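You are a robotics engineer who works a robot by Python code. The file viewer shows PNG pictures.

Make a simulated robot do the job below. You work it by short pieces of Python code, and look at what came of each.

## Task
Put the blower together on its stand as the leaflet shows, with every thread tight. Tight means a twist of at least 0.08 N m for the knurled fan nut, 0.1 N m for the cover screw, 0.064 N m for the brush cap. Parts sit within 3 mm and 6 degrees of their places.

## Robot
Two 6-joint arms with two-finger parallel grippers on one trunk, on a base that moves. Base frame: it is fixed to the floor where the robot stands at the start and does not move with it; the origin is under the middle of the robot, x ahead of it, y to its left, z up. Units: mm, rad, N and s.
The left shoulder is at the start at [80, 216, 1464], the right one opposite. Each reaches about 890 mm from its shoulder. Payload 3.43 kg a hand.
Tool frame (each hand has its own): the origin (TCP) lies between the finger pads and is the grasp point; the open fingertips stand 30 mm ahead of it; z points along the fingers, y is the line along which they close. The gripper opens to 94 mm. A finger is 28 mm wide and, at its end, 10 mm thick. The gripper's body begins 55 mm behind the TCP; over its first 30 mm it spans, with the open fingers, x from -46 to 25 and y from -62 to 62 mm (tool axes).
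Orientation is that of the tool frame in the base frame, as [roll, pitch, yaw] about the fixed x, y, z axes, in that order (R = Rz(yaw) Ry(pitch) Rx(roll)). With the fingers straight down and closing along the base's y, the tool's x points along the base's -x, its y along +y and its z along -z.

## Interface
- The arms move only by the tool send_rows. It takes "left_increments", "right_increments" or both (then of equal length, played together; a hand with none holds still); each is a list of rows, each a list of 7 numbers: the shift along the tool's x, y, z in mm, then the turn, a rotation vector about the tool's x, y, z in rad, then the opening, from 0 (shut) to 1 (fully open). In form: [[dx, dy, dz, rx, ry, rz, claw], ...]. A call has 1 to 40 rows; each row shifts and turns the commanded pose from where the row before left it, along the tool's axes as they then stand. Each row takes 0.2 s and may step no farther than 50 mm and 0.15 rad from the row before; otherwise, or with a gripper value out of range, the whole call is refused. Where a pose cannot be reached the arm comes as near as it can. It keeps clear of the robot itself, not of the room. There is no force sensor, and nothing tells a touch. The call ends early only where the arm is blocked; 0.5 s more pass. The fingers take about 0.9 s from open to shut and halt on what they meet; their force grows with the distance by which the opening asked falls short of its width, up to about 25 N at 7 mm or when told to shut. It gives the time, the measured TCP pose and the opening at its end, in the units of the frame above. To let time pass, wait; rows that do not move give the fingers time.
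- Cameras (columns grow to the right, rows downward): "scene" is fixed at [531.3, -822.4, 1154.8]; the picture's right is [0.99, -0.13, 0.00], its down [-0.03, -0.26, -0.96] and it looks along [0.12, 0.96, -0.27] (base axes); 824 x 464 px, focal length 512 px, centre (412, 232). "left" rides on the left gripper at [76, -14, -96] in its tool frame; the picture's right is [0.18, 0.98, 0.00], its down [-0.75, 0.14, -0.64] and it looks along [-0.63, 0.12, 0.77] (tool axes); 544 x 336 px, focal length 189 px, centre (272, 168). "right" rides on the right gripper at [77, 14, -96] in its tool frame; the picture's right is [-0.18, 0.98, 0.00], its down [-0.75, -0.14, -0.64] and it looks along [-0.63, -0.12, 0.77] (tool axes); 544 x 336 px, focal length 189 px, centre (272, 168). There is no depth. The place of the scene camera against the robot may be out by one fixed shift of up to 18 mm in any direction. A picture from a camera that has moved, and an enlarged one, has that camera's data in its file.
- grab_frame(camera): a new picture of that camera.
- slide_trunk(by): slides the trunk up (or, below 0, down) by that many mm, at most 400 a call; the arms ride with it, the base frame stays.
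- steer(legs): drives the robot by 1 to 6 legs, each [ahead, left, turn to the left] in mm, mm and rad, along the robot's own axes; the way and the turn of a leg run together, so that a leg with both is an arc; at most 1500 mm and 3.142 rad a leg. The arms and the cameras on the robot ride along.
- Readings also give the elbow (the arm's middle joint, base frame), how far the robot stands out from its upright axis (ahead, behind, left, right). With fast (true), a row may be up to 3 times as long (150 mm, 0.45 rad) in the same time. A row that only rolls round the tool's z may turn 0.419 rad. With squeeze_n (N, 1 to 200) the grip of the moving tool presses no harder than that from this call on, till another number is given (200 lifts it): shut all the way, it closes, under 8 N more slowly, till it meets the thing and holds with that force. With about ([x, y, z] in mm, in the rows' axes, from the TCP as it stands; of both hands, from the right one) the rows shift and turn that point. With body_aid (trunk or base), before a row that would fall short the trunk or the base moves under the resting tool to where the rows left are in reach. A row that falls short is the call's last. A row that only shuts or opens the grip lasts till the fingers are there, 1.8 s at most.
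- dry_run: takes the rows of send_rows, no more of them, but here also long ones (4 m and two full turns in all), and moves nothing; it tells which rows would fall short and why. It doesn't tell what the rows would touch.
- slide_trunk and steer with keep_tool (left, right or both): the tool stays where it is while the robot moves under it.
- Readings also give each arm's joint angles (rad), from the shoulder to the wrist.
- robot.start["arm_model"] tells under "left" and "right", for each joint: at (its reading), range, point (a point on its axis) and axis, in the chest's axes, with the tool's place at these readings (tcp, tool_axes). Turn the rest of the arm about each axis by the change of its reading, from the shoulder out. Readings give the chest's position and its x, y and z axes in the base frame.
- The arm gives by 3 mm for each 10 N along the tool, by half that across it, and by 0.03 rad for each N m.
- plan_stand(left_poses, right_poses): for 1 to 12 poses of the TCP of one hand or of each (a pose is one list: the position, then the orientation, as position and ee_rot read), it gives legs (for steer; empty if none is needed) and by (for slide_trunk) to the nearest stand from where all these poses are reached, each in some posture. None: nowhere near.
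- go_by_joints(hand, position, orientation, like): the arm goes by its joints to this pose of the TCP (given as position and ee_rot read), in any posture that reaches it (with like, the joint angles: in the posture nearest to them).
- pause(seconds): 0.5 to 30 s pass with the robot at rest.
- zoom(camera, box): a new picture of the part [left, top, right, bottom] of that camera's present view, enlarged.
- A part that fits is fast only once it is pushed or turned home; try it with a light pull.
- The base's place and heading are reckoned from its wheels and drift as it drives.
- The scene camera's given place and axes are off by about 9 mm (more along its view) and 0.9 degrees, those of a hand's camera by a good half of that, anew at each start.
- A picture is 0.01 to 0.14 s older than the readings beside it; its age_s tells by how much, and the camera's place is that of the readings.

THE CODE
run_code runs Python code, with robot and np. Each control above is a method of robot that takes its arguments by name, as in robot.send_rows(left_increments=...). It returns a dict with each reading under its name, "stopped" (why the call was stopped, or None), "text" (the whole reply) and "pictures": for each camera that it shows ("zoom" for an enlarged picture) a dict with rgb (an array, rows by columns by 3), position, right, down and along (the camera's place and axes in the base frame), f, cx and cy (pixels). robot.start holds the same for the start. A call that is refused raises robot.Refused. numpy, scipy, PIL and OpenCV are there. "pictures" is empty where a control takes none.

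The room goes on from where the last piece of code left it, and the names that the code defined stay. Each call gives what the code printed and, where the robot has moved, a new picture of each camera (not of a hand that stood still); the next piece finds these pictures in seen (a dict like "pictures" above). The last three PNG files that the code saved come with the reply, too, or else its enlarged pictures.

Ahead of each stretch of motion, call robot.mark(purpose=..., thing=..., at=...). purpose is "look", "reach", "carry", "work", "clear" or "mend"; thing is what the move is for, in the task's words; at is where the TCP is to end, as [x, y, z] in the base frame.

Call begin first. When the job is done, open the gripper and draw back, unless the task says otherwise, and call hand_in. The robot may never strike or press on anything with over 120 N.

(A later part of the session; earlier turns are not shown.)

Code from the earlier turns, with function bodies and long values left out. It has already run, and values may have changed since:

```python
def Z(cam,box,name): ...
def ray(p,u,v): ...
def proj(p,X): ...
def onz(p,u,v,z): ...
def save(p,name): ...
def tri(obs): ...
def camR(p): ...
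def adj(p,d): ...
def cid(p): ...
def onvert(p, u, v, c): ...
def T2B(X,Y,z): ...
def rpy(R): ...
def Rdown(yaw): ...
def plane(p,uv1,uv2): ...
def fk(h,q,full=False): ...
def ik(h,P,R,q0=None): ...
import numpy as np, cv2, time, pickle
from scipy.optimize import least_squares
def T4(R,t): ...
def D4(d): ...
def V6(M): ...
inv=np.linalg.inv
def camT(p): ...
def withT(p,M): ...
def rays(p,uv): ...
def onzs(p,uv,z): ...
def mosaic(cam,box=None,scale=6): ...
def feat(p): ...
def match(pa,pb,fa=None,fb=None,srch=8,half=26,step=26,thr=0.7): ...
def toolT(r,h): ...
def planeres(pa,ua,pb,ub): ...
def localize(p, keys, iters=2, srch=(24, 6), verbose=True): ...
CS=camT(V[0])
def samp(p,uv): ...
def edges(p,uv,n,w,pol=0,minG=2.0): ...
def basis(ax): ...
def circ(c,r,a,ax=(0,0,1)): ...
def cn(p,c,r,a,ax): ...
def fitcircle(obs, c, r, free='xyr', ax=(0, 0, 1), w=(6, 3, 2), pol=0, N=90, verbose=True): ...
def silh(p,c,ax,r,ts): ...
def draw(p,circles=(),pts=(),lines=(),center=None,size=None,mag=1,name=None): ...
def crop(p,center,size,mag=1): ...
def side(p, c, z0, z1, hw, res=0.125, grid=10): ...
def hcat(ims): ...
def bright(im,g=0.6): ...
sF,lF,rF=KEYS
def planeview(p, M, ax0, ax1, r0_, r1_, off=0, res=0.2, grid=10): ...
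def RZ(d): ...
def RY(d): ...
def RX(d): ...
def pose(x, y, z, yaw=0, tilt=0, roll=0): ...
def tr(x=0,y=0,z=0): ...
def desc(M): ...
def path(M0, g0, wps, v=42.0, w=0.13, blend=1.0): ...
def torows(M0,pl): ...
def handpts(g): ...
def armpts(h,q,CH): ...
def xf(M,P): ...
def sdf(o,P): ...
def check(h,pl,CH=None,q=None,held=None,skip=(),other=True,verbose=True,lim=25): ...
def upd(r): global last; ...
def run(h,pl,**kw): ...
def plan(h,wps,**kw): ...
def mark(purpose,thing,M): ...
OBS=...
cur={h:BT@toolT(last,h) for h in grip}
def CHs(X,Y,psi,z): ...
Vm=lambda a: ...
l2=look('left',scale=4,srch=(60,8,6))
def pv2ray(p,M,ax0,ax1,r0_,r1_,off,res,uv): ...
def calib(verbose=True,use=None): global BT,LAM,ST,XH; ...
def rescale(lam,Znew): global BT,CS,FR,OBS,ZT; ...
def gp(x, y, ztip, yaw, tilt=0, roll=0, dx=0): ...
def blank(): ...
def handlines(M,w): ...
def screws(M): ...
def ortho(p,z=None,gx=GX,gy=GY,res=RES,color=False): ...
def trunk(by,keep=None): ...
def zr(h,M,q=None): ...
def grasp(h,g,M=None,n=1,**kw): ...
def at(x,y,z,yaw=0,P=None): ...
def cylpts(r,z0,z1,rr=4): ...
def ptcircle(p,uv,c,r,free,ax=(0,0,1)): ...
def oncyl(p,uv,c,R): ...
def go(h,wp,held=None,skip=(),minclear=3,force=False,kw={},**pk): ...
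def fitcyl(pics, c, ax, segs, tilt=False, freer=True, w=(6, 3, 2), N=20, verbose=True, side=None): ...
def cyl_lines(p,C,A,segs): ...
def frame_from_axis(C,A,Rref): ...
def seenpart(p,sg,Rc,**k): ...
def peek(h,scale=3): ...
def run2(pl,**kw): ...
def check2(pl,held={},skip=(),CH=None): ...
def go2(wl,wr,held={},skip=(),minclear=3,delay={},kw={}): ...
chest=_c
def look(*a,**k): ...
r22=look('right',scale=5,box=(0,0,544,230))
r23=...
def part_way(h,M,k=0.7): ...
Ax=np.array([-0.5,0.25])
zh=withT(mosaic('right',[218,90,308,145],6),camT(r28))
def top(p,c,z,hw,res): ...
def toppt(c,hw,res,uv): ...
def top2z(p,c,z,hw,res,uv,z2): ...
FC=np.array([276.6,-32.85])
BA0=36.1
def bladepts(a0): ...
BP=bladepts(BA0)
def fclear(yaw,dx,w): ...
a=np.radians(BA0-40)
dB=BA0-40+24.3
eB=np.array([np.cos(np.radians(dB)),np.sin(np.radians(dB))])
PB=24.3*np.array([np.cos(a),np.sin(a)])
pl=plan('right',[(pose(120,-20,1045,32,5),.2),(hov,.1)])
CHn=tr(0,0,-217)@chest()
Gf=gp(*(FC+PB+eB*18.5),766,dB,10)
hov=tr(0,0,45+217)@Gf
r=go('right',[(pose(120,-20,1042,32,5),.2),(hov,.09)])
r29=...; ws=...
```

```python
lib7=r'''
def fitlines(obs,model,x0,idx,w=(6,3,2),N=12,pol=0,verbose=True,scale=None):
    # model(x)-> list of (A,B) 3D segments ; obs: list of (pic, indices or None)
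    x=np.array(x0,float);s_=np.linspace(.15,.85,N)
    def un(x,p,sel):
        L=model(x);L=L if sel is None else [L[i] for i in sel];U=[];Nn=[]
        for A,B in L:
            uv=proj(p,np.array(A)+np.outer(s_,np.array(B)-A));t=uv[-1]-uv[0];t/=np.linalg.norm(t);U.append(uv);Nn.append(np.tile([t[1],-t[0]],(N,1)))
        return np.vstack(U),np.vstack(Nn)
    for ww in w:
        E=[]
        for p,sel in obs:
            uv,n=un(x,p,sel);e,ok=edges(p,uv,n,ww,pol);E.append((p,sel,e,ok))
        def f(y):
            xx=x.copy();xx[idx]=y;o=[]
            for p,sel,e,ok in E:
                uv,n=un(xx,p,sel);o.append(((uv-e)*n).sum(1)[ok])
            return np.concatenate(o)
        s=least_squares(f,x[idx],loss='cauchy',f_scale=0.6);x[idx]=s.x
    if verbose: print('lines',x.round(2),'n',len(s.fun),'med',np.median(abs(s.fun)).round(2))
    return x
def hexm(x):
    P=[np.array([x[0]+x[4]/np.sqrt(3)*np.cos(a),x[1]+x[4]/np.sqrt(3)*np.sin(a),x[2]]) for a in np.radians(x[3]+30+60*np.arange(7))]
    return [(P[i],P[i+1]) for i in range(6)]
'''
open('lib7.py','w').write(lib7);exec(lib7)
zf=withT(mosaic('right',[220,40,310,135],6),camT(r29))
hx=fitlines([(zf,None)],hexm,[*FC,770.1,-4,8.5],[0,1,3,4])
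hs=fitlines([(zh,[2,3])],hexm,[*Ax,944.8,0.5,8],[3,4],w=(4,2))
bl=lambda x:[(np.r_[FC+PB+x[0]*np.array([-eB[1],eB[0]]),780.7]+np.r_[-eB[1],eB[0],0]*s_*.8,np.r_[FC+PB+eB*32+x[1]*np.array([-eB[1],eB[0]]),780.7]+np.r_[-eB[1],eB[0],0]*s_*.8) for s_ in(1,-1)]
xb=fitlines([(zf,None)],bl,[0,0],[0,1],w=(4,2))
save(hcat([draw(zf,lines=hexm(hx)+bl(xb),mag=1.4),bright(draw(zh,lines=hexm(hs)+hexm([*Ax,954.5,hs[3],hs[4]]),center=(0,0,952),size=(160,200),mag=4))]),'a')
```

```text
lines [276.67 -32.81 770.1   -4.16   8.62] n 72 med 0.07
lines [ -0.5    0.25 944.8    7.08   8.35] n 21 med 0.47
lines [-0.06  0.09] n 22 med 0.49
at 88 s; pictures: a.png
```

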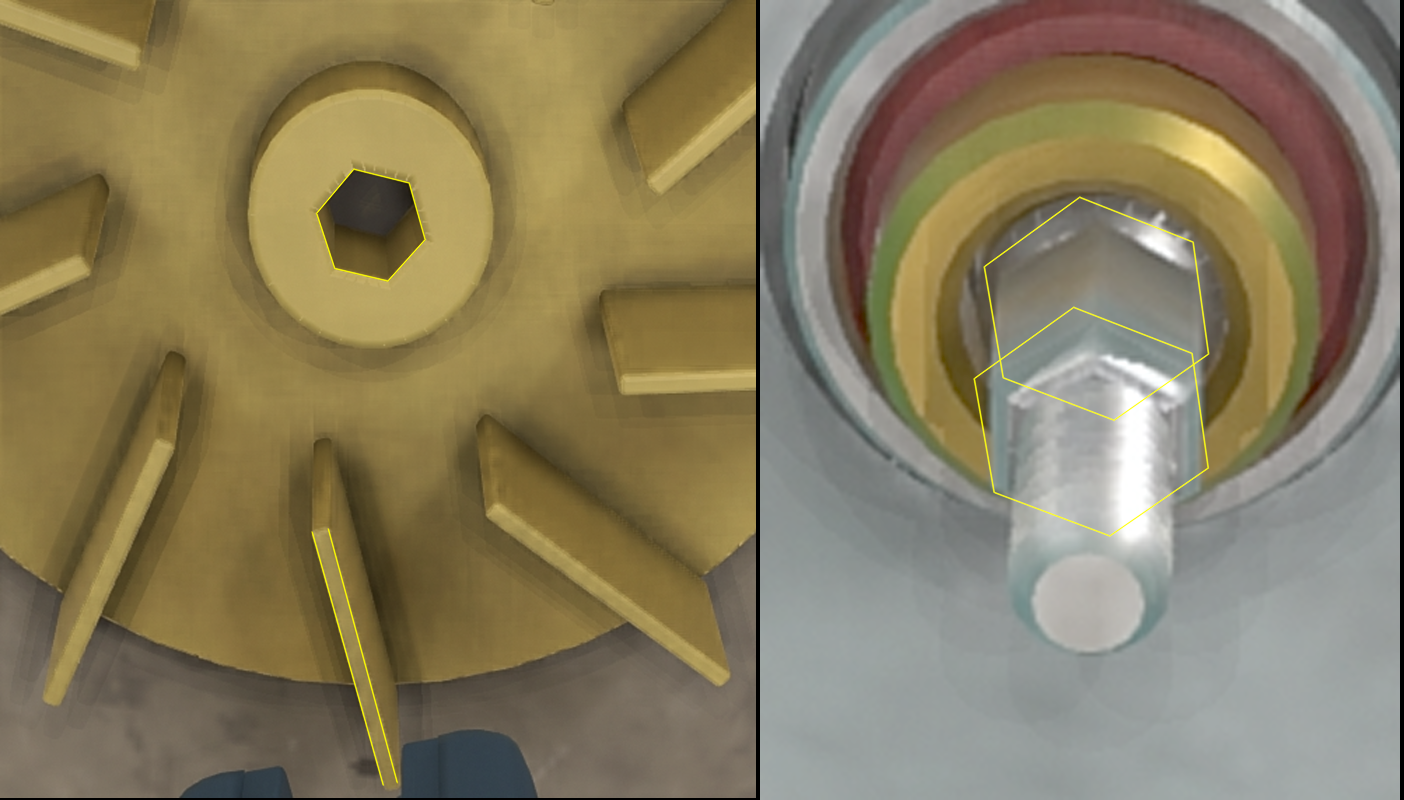

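```python
Gw=gp(128.77,235.13,760.6,10)
mark('reach','fan',Gf)
r=go2([(tr(0,0,12)@Gw,.34,.6),(Gw,.34,.2)],[(tr(0,0,22)@Gf,.09,.5),(Gf,.09,.25)],skip=('fan','table'))
if r:
    r30=look('right',scale=3);l16=look('left',scale=3)
    print(V6(inv(Gf)@cur['right']),V6(inv(Gw)@cur['left']))
    save(hcat([draw(l16,[(ws[:3],ws[3])],center=ws[:3],size=(240,200),mag=2.5),draw(r30,[((*FC,770.1),11)],lines=bl(xb),center=(*(FC+[15,0]),770),size=(300,250),mag=2)]),'a')
```

```text
left rows 6 unreach [] q_end [-0.1   0.55  0.    1.12  0.   -1.67  0.01] maxdq 0.08 
  near {('hand', 'leaflet'): (16.7, 5), ('hand', 'box'): (15.9, 5)}
right rows 6 unreach [] q_end [-0.11  0.92  0.    0.45 -0.   -1.19  0.03] maxdq 0.08 
  near {}
arms apart 189.0 5
t 89.6 left read p=[129.2  234.92 790.55] zaxis=[ 0.002 -0.003 -1.   ] yaw=10.39 w 32.4
t 89.6 right read p=[312.27 -29.69 795.57] zaxis=[ 0.159  0.059 -0.986] yaw=20.36 w 8.7
loc n 263 med 0.053 sd [0.03 0.02 0.01]
right seen p=[313.31 -29.28 794.94] zaxis=[ 0.16   0.06  -0.985] yaw=20.38 diff(tool) [-0.11  0.55  0.63] [-0.     0.003  0.   ]
loc n 437 med 0.034 sd [0.01 0.01 0.  ]
left seen p=[128.64 235.55 790.12] zaxis=[ 0.003 -0.005 -1.   ] yaw=10.40 diff(tool) [0.05 0.43 0.48] [ 0.006 -0.002 -0.007]
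[-0.106  0.549  0.633 -0.     0.003  0.   ] [ 0.055  0.432  0.482  0.006 -0.002 -0.007]
at 90 s; pictures: scene, right, left, a.png
```

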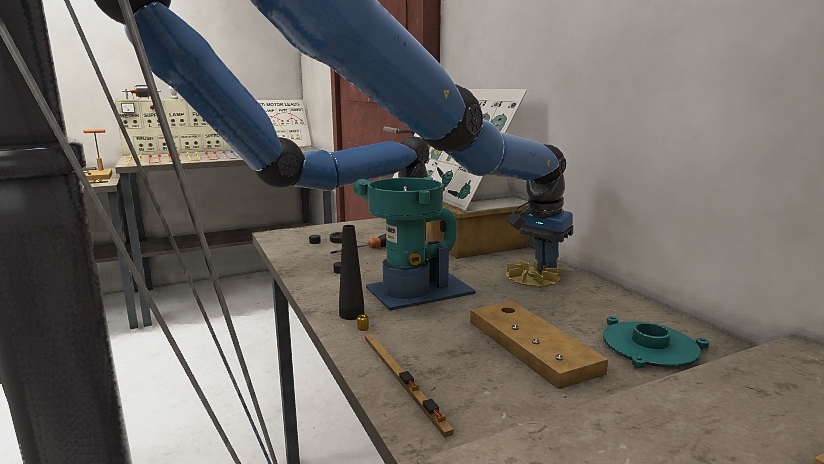

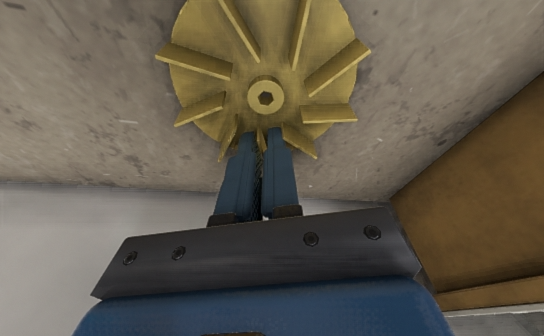

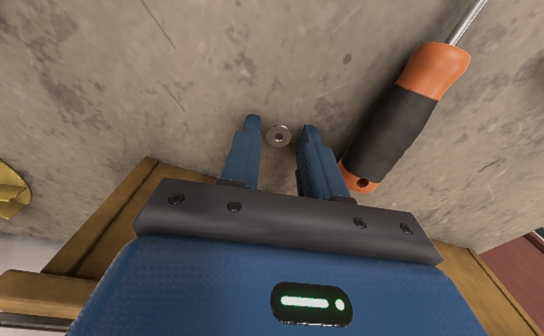

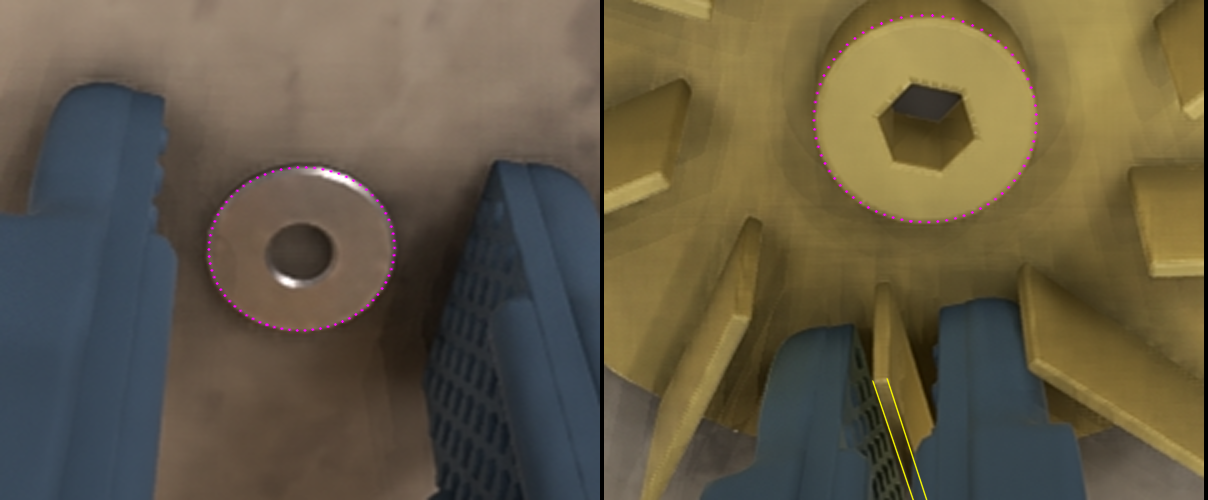

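```python
grasp('right',0.0)
mark('reach','washer',Gw)
grasp('left',0.0,tr(0,0,-0.3)@cur['left'],squeeze_n=12)
r31=look('right',scale=3);l17=look('left',scale=3)
zf=withT(mosaic('right',[220,70,310,125],6),camT(r31));zw=withT(mosaic('left',[235,110,325,165],6),camT(l17))
hx=fitlines([(zf,None)],hexm,[*FC,770.1,-4,8.6],[0,1,3,4],w=(8,4,2))
ws2=fitcircle([(zw,(130,230)),(zw,(-30,50))],ws[:3],ws[3],'xy',w=(8,4,2),N=40)
save(hcat([draw(zw,[(ws2[:3],ws2[3])],mag=1.3),draw(zf,lines=hexm(hx),mag=1.3)]),'a')
```

```text
t 90.4 right read p=[311.97 -31.27 795.07] zaxis=[ 0.159  0.059 -0.986] yaw=20.36 w 0.9
t 92.0 left read p=[128.95 234.48 790.45] zaxis=[-0.    -0.003 -1.   ] yaw=10.39 w 18.9
loc n 278 med 0.053 sd [0.03 0.02 0.01]
right seen p=[312.95 -30.22 794.94] zaxis=[ 0.16   0.06  -0.985] yaw=20.39 diff(tool) [ 0.65 -0.76 -0.11] [-0.  0. -0.]
loc n 449 med 0.032 sd [0.01 0.01 0.  ]
left seen p=[128.48 235.05 789.97] zaxis=[ 0.001 -0.004 -1.   ] yaw=10.43 diff(tool) [ 0.25 -0.46 -0.15] [-0.002  0.002 -0.001]
lines [276.51 -32.71 770.1   -4.76   8.63] n 72 med 0.1
circle [129.52 235.28 761.69   9.81] n 57 med 0.39
at 92 s; pictures: scene, right, left, a.png
```

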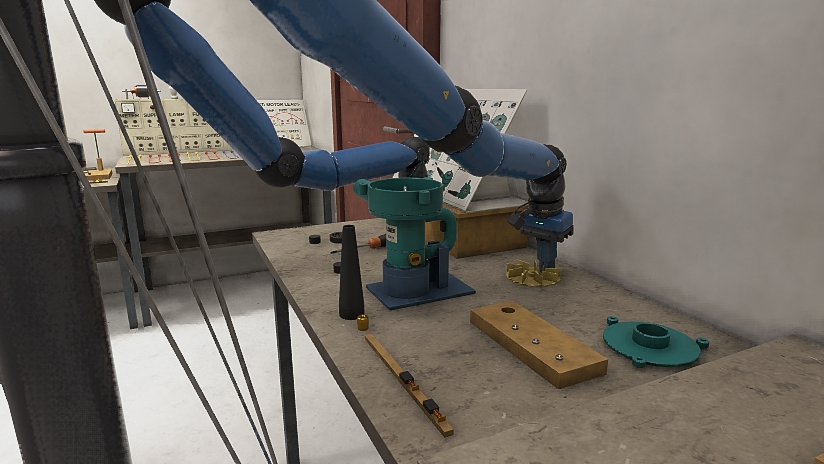

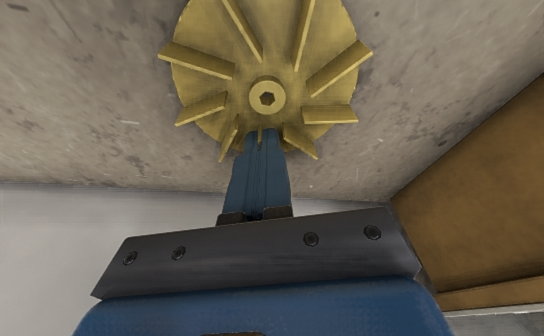

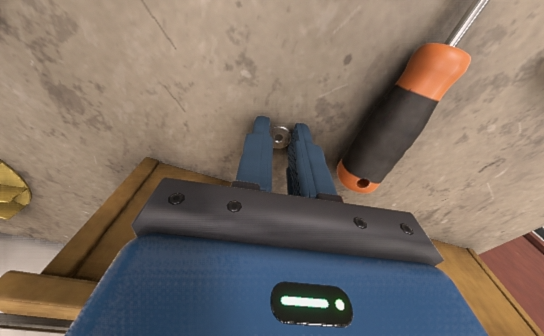

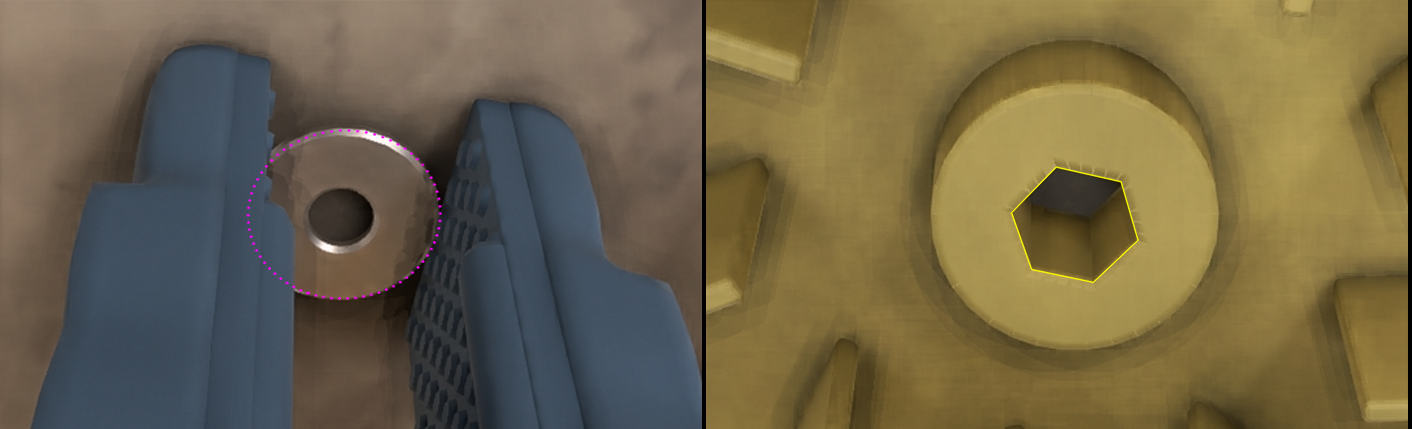

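```python
wh=fitcircle([(zw,(0,360))],[129.4,235,761.5],3.5,'xyr',w=(6,3,2),N=40)
PW=inv(cur['left'])@tr(wh[0],wh[1],760);PF=inv(cur['right'])@T4(RZ(hx[3]),[hx[0],hx[1],760]);print(PW[:3,3],PF[:3,3])
del OBS['fan']
mark('carry','fan',at(*Ax,946,0.5,PF))
trunk(217)
r32=look('right',scale=3);l18=look('left',scale=3)
zf=withT(mosaic('right',[220,70,310,125],6),camT(r32));zw=withT(mosaic('left',[235,110,325,165],6),camT(l18))
Pf=cur['right']@PF;Pw=cur['left']@PW
sv=withT(mosaic('scene',[495,130,605,200],6),CS)
save(hcat([draw(zw,[(xf(Pw,np.array([0,0,1.5])),wh[3])],mag=1),draw(zf,lines=[(xf(Pf,a),xf(Pf,b)) for a,b in hexm([0,0,10.1,0,8.62])],mag=1),draw(sv,[(Pf[:3,3],55.5,Pf[:3,2])],center=Pf[:3,3],size=(420,250))]),'a')
```

```text
circle [129.7  235.01 761.5    3.37] n 40 med 0.15
[-1.199 -0.147 29.975] [40.474 10.357 28.46 ]
trunk 217.0 [261.5, -116.6, 1506.8] [-839.0, 1.0]
loc n 167 med 0.066 sd [0.09 0.22 0.17]
right seen p=[ 312.63  -30.36 1011.52] zaxis=[ 0.162  0.06  -0.985] yaw=20.39 diff(tool) [ 0.41 -0.01  0.36] [ 0.    -0.003  0.   ]
loc n 1118 med 0.036 sd [0.01 0.02 0.01]
left seen p=[ 129.16  235.24 1006.2 ] zaxis=[ 0.    -0.004 -1.   ] yaw=10.42 diff(tool) [-0.7   0.06  0.78] [0. 0. 0.]
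at 95 s; pictures: scene, right, left, a.png
```

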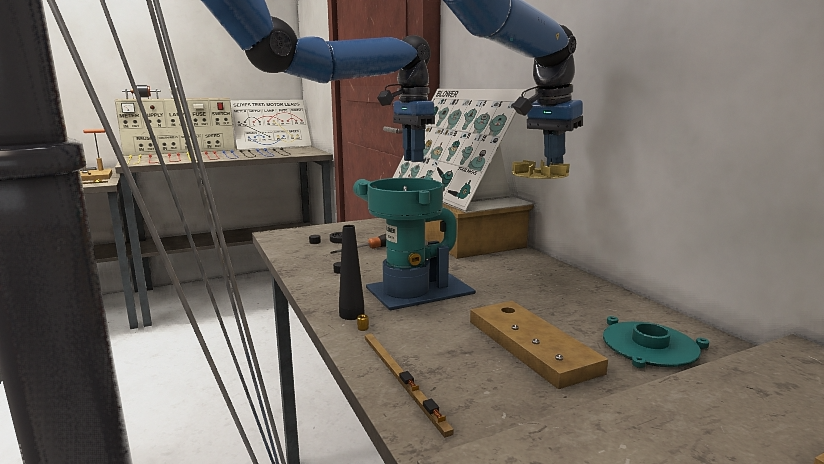

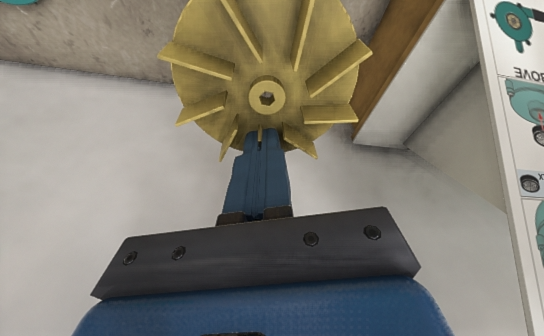

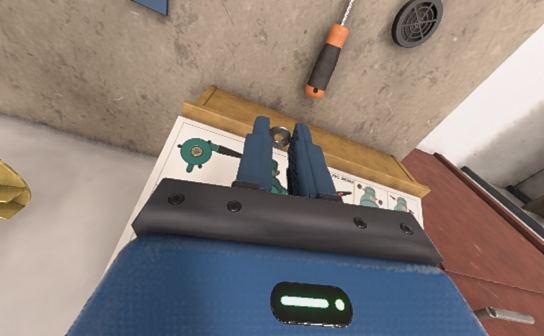

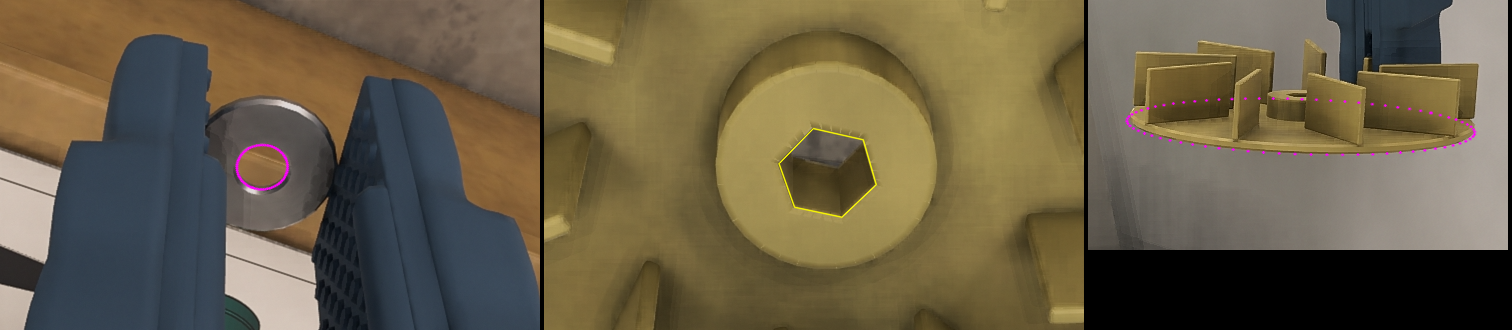

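```python
PART=PF
held=xf(PF,cylpts(55.5,0,21,4))
r=go('right',[(at(190,-22,992,-3),0),(at(*Ax,990,0.5),0),(at(*Ax,975,0.5),0,.4)],held=held,kw=dict(squeeze_n=200))
if r:
    r33=look('right',scale=3);Pp=cur['right']@PART;print(Pp)
    zf=withT(mosaic('right',[220,70,310,125],6),camT(r33))
    sv=withT(mosaic('scene',[355,150,455,205],6),CS)
    save(hcat([draw(zf,lines=[(xf(Pp,a),xf(Pp,b)) for a,b in hexm([0,0,10.1,0,8.62])],mag=1),draw(sv,[(Pp[:3,3],55.5,Pp[:3,2])],mag=1.3)]),'a')
```

```text
right rows 10 unreach [] q_end [-0.46  0.12  0.    1.76 -0.05 -1.71  0.27] maxdq 0.3 
  near {('held', 'rim'): (9.4, 9), ('held', 'lug3'): (12.7, 9), ('hand', 'rim'): (13.2, 9), ('held', 'shaft'): (23.1, 6), ('hand', 'lug3'): (18.5, 9), ('held', 'lug1'): (12.1, 9), ('held', 'lug2'): (12.3, 9), ('held', 'outlet'): (11.6, 9), ('hand', 'shaft'): (23.3, 9)}
t 97.7 right read p=[  35.93    6.06 1009.57] zaxis=[ 0.152  0.073 -0.986] yaw=25.74 w 0.9
loc n 1060 med 0.038 sd [0.01 0.01 0.  ]
right seen p=[  35.5     6.13 1009.9 ] zaxis=[ 0.152  0.073 -0.986] yaw=25.83 diff(tool) [0.03 0.08 0.03] [-0.     0.002 -0.003]
[[  1.     -0.012   0.002  -0.602]
 [  0.012   1.      0.001   0.147]
 [ -0.002  -0.001   1.    975.032]
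 [  0.      0.      0.      1.   ]]
at 98 s; pictures: scene, right, a.png
```

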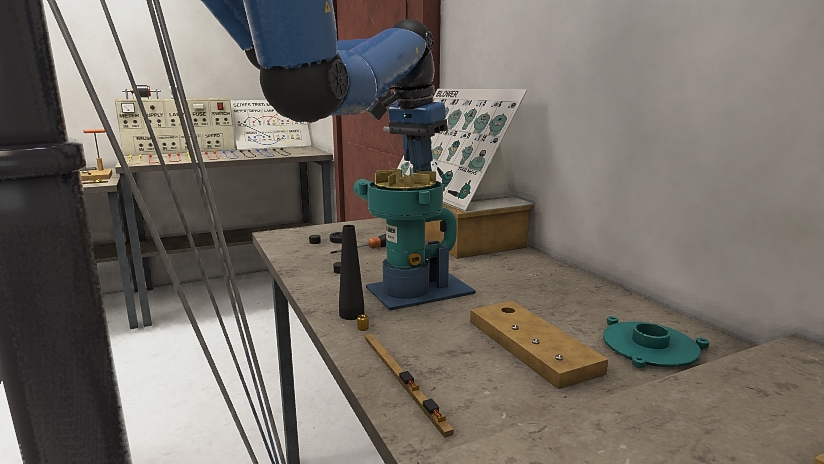

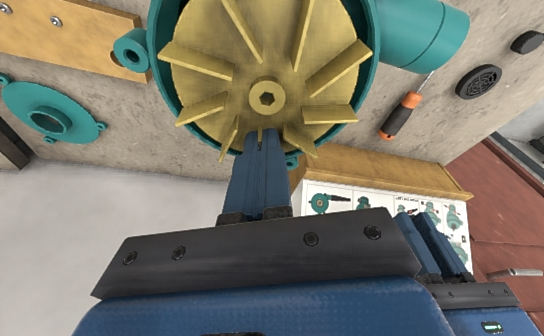

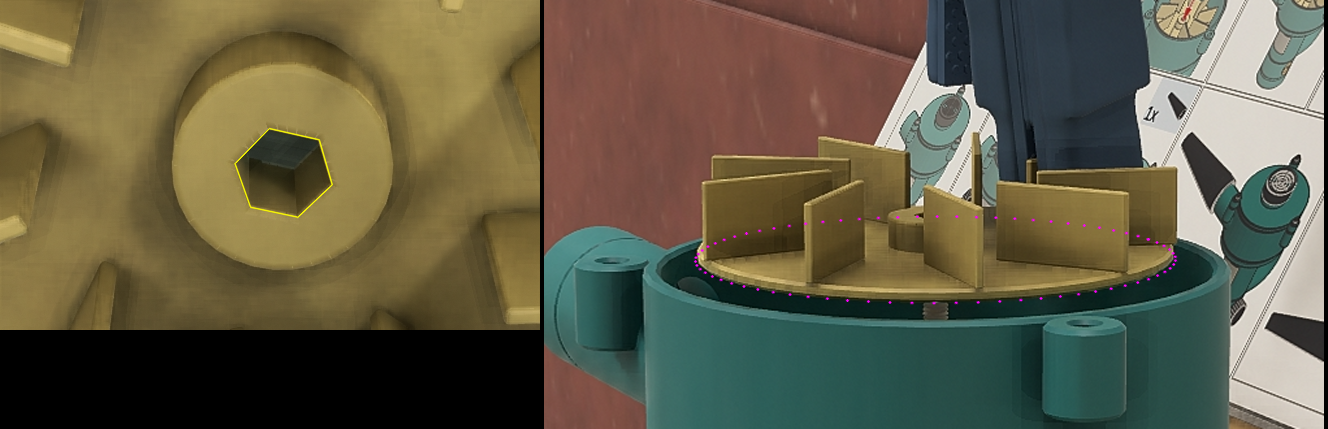

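```python
run('right',plan('right',[(at(*Ax,958,0.5),0,.15)]))
r34=look('right',scale=3);Pp=cur['right']@PART;print(Pp[:3,3],Pp[:3,2],np.degrees(np.arctan2(Pp[1,0],Pp[0,0])))
zf=withT(mosaic('right',[220,70,310,125],6),camT(r34))
save(draw(zf,[((*Ax,968.5),2)],lines=[(xf(Pp,a),xf(Pp,b)) for a,b in hexm([0,0,10.1,0,8.62])],mag=1.6),'a')
```

```text
t 99.2 right read p=[ 35.64   5.52 991.37] zaxis=[ 0.157  0.079 -0.985] yaw=25.28 w 0.9
loc n 914 med 0.041 sd [0.01 0.01 0.  ]
right seen p=[ 35.45   6.02 992.82] zaxis=[ 0.155  0.08  -0.985] yaw=25.30 diff(tool) [0.15 0.01 0.1 ] [-0.004 -0.004  0.007]
[ -0.602   0.652 957.79 ] [-0.001 -0.007  1.   ] 0.15148644995788152
at 99 s; pictures: scene, right, a.png
```

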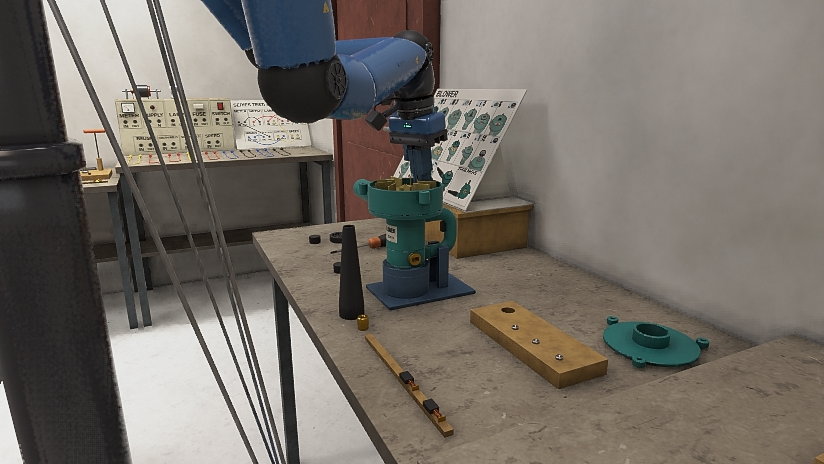

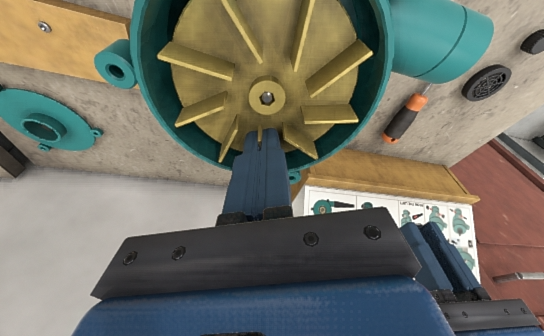

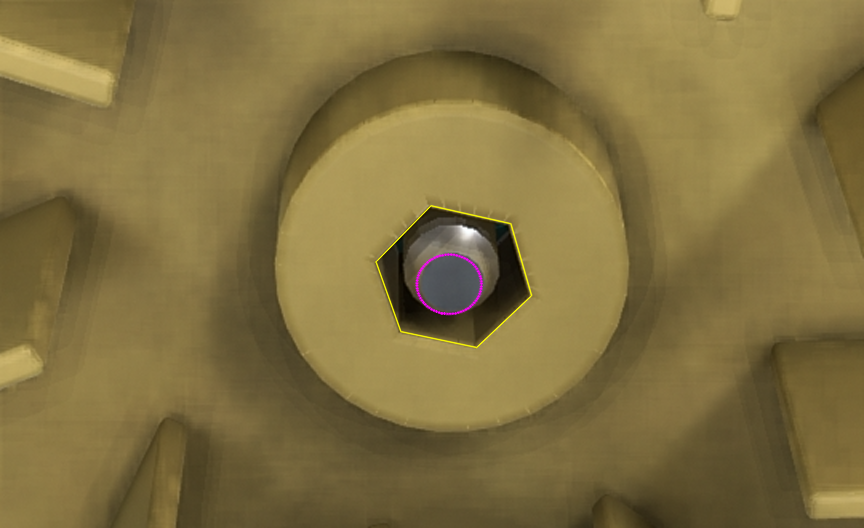

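```python
part_way('right',at(*Ax,957.8,0.5))
run('right',plan('right',[(at(*Ax,944.2,0.5),0,.1)]))
r35,Tt=peek('right');Pp=Tt@PART;print(Pp[:3,3],Pp[:3,2],np.degrees(np.arctan2(Pp[1,0],Pp[0,0])))
zf=withT(mosaic('right',[220,70,310,125],6),camT(r35))
save(draw(zf,[((*Ax,968.5),2)],lines=[(xf(Pp,a),xf(Pp,b)) for a,b in hexm([0,0,10.1,0,8.62])],mag=1.6),'a')
```

```text
t 100.4 right read p=[ 35.39   7.38 981.37] zaxis=[ 0.149  0.073 -0.986] yaw=25.81 w 0.9
loc n 772 med 0.036 sd [0.01 0.01 0.  ]
right seen p=[ 35.96   6.36 981.25] zaxis=[ 0.15   0.073 -0.986] yaw=25.84 diff(tool) [-0.84  0.1  -2.  ] [-0.     0.003 -0.003]
[ -0.182   0.359 946.424] [0.003 0.002 1.   ] 0.6949945030107136
at 100 s; pictures: scene, right, a.png
```

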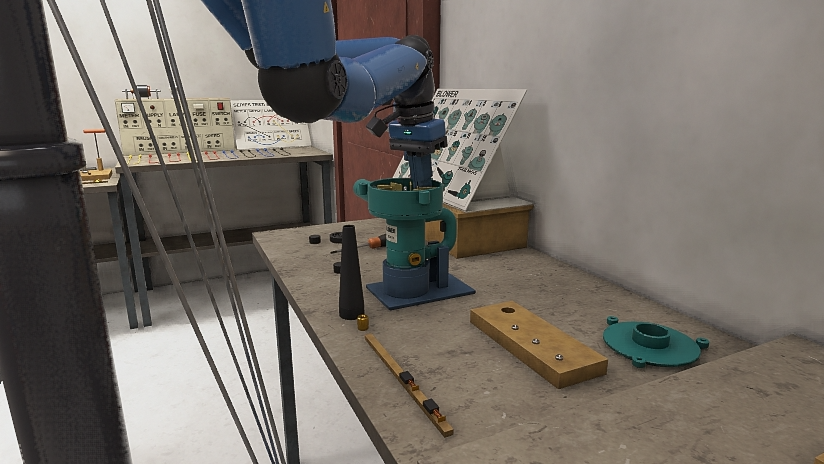

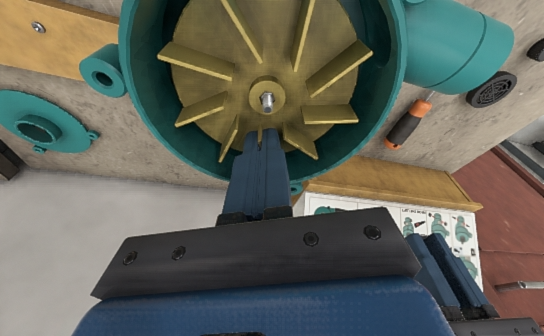

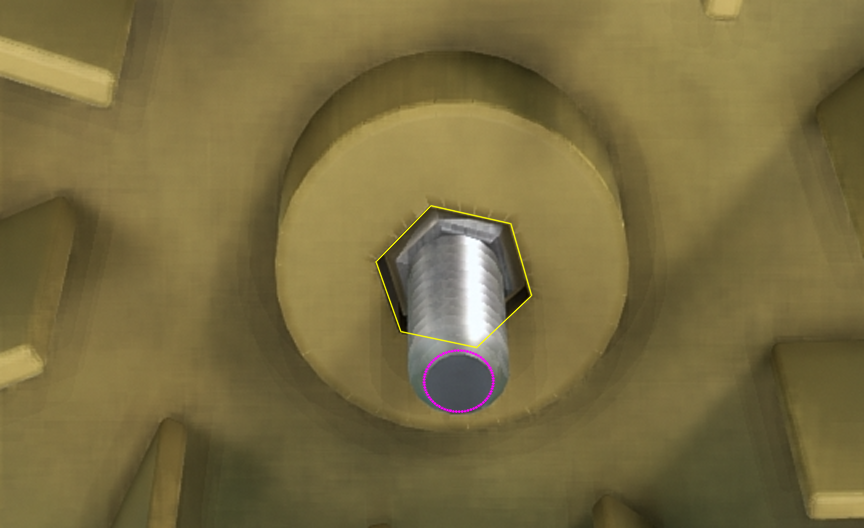

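```python
mark('clear','fan',pose(150,-230,1030))
run('right',[(at(*Ax,946.2,0.5),0),(at(*Ax,946.4,0.5),0.085)])
mark('carry','washer',at(*Ax,956.5,-30,PW))
held={'left':xf(PW,cylpts(10,0,2,1))}
wr=[(at(*Ax,995,0.5),.085,.7),(pose(110,-130,1035,15,5),.3),(pose(170,-260,1030,0,0),.6)]
wl=[(at(80,150,992,-10,PW),0),(at(*Ax,990,-30,PW),0),(at(*Ax,973,-30,PW),0,.4)]
r=go2(wl,wr,held=held,delay={'left':4},minclear=2)
if r:
    l19=look('left',scale=3);PART=PW;Pp=cur['left']@PART;print(Pp[:3,3],Pp[:3,2])
    zw=withT(mosaic('left',[235,105,325,160],6),camT(l19));sv=withT(mosaic('scene',[375,160,435,205],6),CS)
    cs=[(xf(Pp,np.array([0,0,1.5])),wh[3]),(xf(Pp,np.array([0,0,1.7])),9.8),((*Ax,968.5),2),((*Ax,956.4),11)]
    save(hcat([draw(zw,cs,mag=1.6),draw(sv,cs,center=(0,0,975),size=200,mag=2.5)]),'a')
```

```text
t 101.3 right read p=[ 35.68   6.66 981.67] zaxis=[ 0.157  0.069 -0.985] yaw=25.80 w 8.0
left rows 14 unreach [] q_end [-0.61  0.21  0.    1.63  0.   -1.84  0.  ] maxdq 0.13 
  near {('hand', 'leaflet'): (16.2, 0), ('hand', 'rim'): (17.0, 9), ('hand', 'lug3'): (23.6, 9), ('held', 'rim'): (17.9, 9), ('hand', 'shaft'): (7.3, 13), ('held', 'shaft'): (5.2, 13)}
right rows 14 unreach [] q_end [ 0.25  0.31  0.    1.57 -0.   -1.88  0.02] maxdq 0.11 
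  near {('hand', 'rim'): (6.5, 0), ('hand', 'floor'): (21.7, 0), ('hand', 'lug3'): (13.5, 0), ('hand', 'handle'): (24.7, 0), ('hand', 'shaft'): (17.7, 0)}
arms apart 126.0 1
t 104.7 left read p=[  -3.5    -0.62 1004.  ] zaxis=[-0.003 -0.002 -1.   ] yaw=-19.64 w 18.9
t 104.7 right read p=[ 171.58 -259.41 1031.62] zaxis=[ 0.005 -0.001 -1.   ] yaw=0.37 w 56.4
loc n 934 med 0.034 sd [0.01 0.01 0.01]
left seen p=[  -3.27    0.08 1003.41] zaxis=[ 0.    -0.001 -1.   ] yaw=-19.70 diff(tool) [ 1.36 -1.35 -0.43] [-0.003 -0.001  0.002]
[ -2.189  -0.501 973.439] [-0.002 -0.002  1.   ]
at 105 s; pictures: scene, right, left, a.png
```

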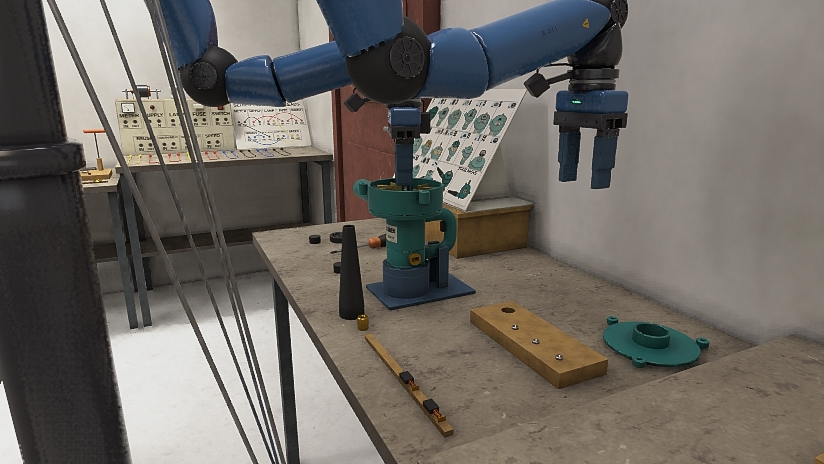

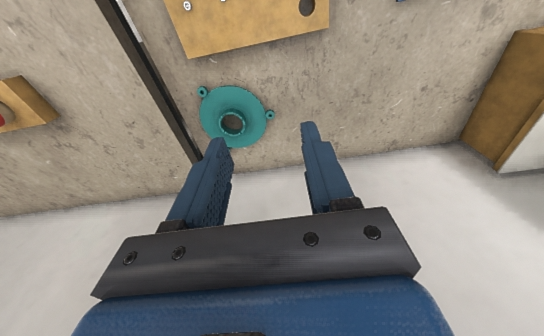

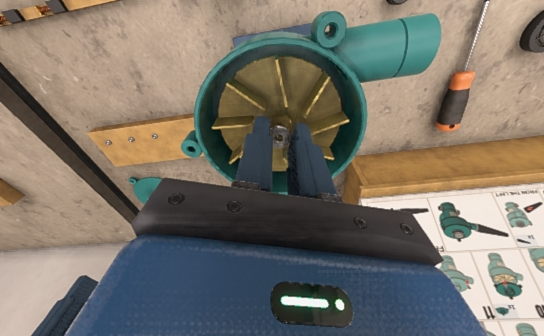

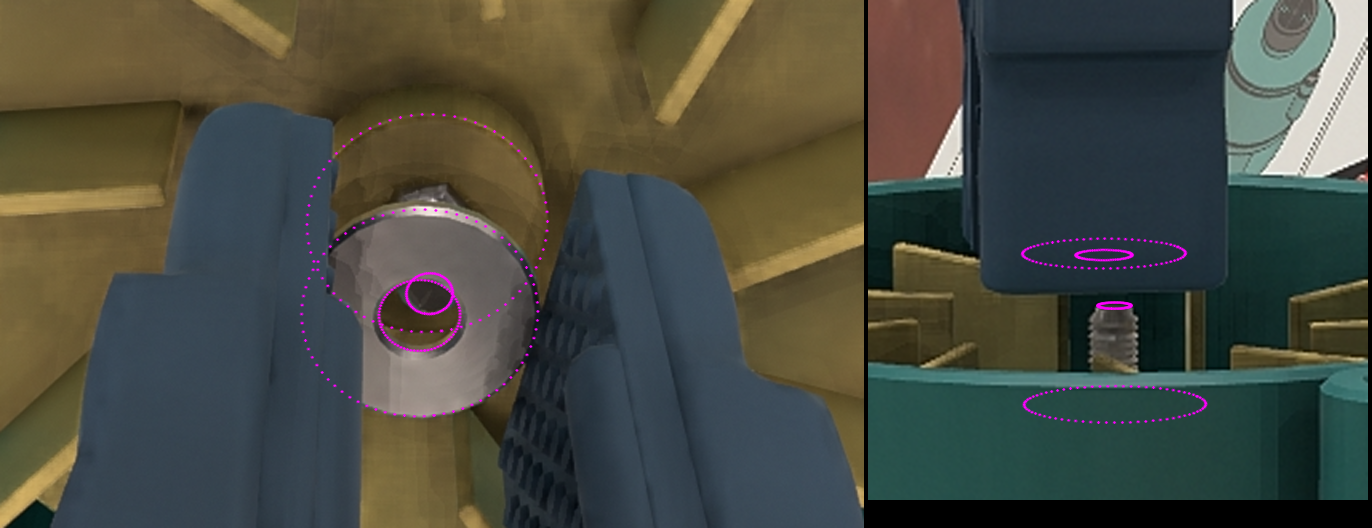

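```python
BP=bladepts(BA0+4.9)
save(draw(l19,pts=[np.r_[Ax+p_,967.1] for p_ in BP[1::9]],center=(0,0,965),size=(400,330),mag=2),'a')
for y in range(-40,1,2): print(y,[round(float(min(fclear(y,dx,w_) for dx in(-1.2,))),1) for w_ in (19,21,22.5,24)])
```

```text
-40 [0.4, -0.6, -1.4, -2.1]
-38 [0.8, -0.2, -1.0, -1.7]
-36 [0.3, -0.7, -1.3, -2.0]
-34 [-0.2, -1.0, -1.6, -2.2]
-32 [-0.5, -1.3, -1.5, -1.5]
-30 [-0.8, -0.9, -0.9, -0.9]
-28 [-0.2, -0.2, -0.2, -0.2]
-26 [0.4, 0.4, 0.4, -0.1]
-24 [0.8, 0.3, 0.3, -0.4]
-22 [0.6, 0.1, -0.3, -0.8]
-20 [0.4, -0.1, -0.6, -1.1]
-18 [0.8, -0.2, -0.8, -1.2]
-16 [0.6, -0.4, -0.6, -1.3]
-14 [0.3, 0.2, -0.2, -0.9]
-12 [0.7, 0.7, 0.2, -0.6]
-10 [0.0, 0.0, 0.0, -0.2]
-8 [-0.3, -0.7, -0.7, -0.7]
-6 [-0.5, -0.9, -1.2, -1.4]
-4 [-0.6, -1.1, -1.5, -1.6]
-2 [-0.1, -1.1, -1.8, -1.8]
0 [0.4, -0.6, -1.4, -2.1]
at 105 s; pictures: a.png
```

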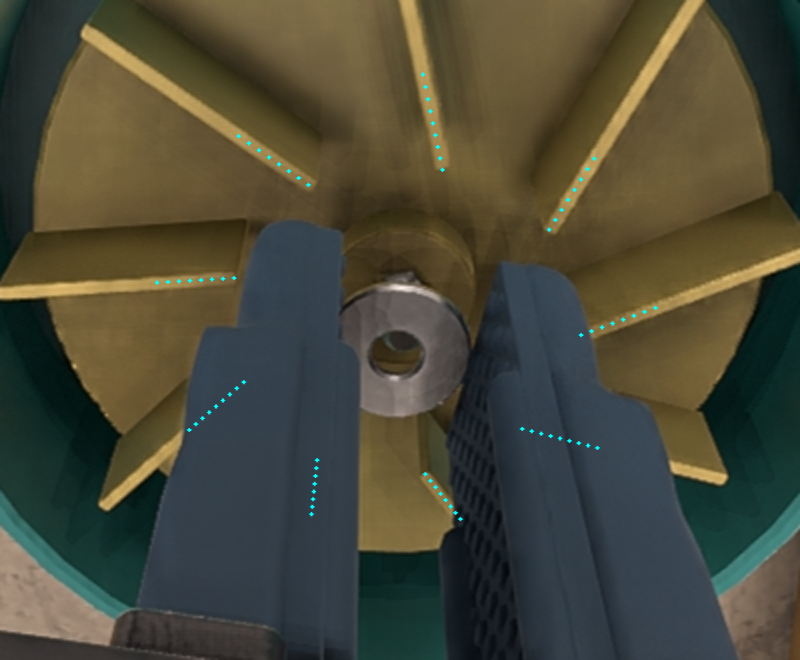

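```python
part_way('left',at(*Ax,973.4,-30),0.8)
run('left',plan('left',[(at(*Ax,969.8,-35.4),0,.3)]))
l20=look('left',scale=3);Pp=cur['left']@PART;print(Pp[:3,3],Pp[:3,2])
zw=withT(mosaic('left',[235,105,325,160],6),camT(l20))
cs=[(xf(Pp,np.array([0,0,1.5])),wh[3]),(xf(Pp,np.array([0,0,1.7])),9.8),((*Ax,968.5),2),((*Ax,956.4),11)]
save(draw(zw,cs,mag=1.6),'a')
```

```text
t 106.0 left read p=[ -0.56   2.   999.19] zaxis=[-0.005 -0.001 -1.   ] yaw=-25.08 w 18.9
loc n 850 med 0.037 sd [0.01 0.02 0.01]
left seen p=[ -1.65   1.25 999.73] zaxis=[-0.002 -0.001 -1.   ] yaw=-25.02 diff(tool) [0.27 0.16 0.04] [-0.002  0.001  0.001]
[ -0.668   0.57  969.755] [-0.    -0.002  1.   ]
at 106 s; pictures: scene, left, a.png
```

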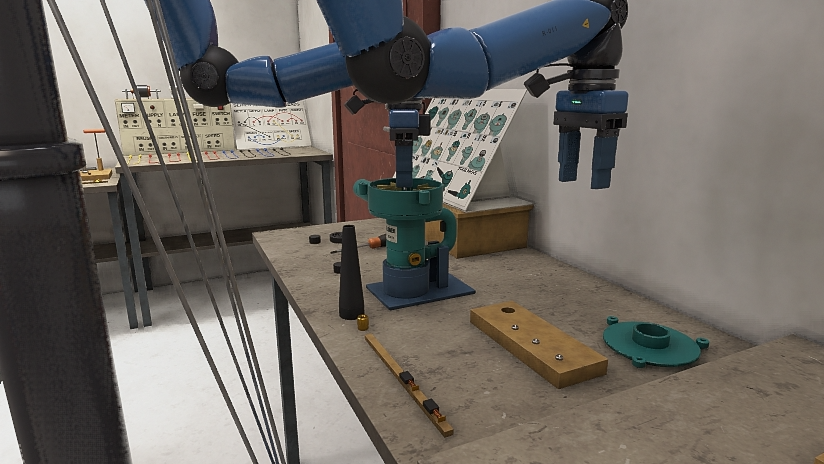

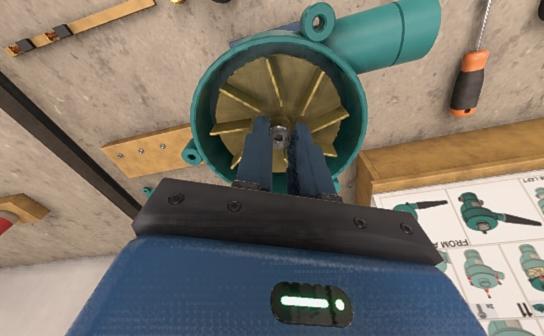

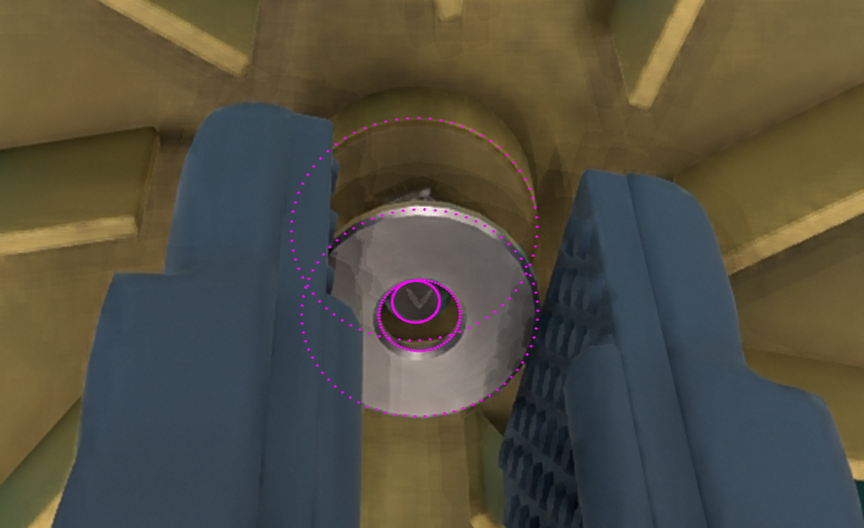

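```python
part_way('left',at(*Ax,969.8,-35.4),0.4)
run('left',plan('left',[(at(*Ax,957.3,-35.4),0,.08)]))
l21,Tt=peek('left');Pp=Tt@PART;print(Pp[:3,3],Pp[:3,2])
zw=withT(mosaic('left',[235,105,325,160],6),camT(l21))
cs=[(xf(Pp,np.array([0,0,1.5])),wh[3]),(xf(Pp,np.array([0,0,1.7])),9.8),((*Ax,968.5),2),((*Ax,956.4),11)]
save(draw(zw,cs,mag=1.6),'a')
```

```text
t 107.4 left read p=[ -2.08   1.86 987.4 ] zaxis=[-0.005 -0.001 -1.   ] yaw=-25.03 w 18.9
loc n 791 med 0.039 sd [0.01 0.02 0.01]
left seen p=[ -1.05   1.56 987.27] zaxis=[-0.002 -0.001 -1.   ] yaw=-25.00 diff(tool) [-0.14  0.69  0.01] [-0.002  0.001  0.001]
[ -0.092   0.882 957.289] [ 0.    -0.002  1.   ]
at 107 s; pictures: scene, left, a.png
```

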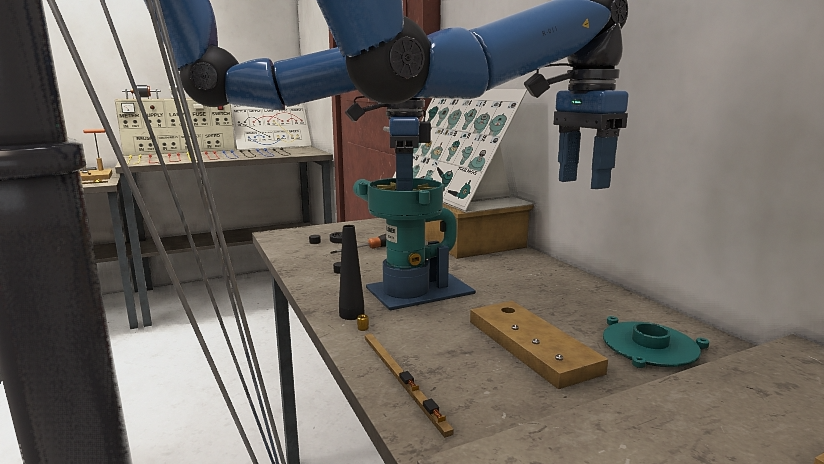

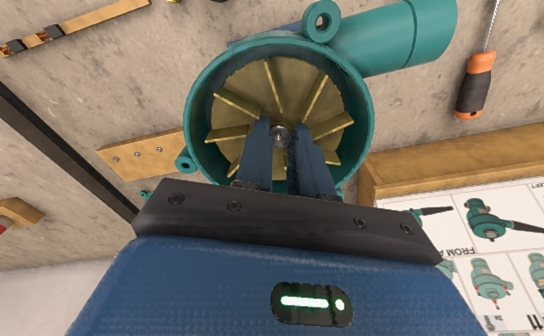

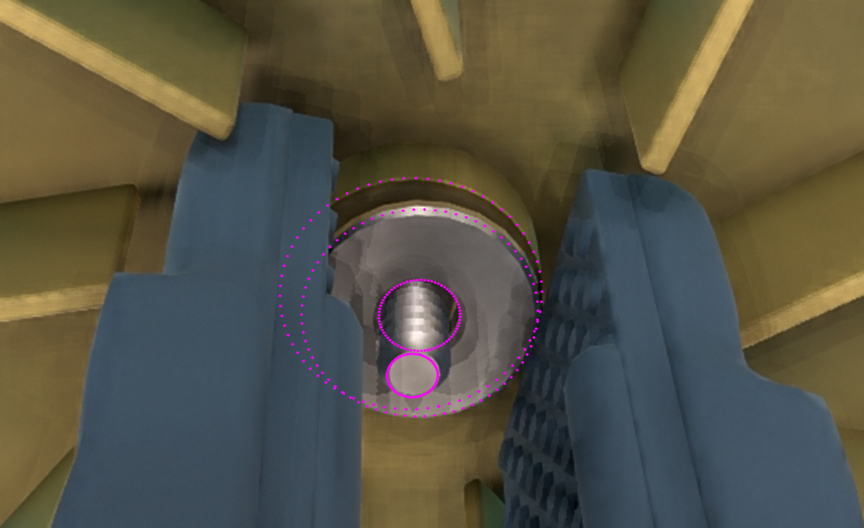

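```python
nt=fitcircle([(sF,(0,360)),(r22,(0,360)),(r23,(0,360))],[-126,-105,783],3,'xyzr',w=(8,4,2),N=40)
nz=fitcircle([(sF,(0,360)),(lF,(0,360)),(rF,(0,360))],[-125.5,-45.7,920.2],8.6,'xyzr',w=(4,2),N=40)
save(hcat([side(sF,nt[:2],752,792,16,res=0.06),draw(r22,[(nt[:3],nt[3])],center=nt[:3],size=(160,160),mag=3),bright(side(sF,nz[:2],745,930,28,res=0.25))]),'a')
```

```text
circle [-126.07 -104.96  781.07    3.33] n 110 med 0.23
circle [-125.19  -46.02  920.28    7.94] n 109 med 0.12
at 107 s; pictures: a.png
```

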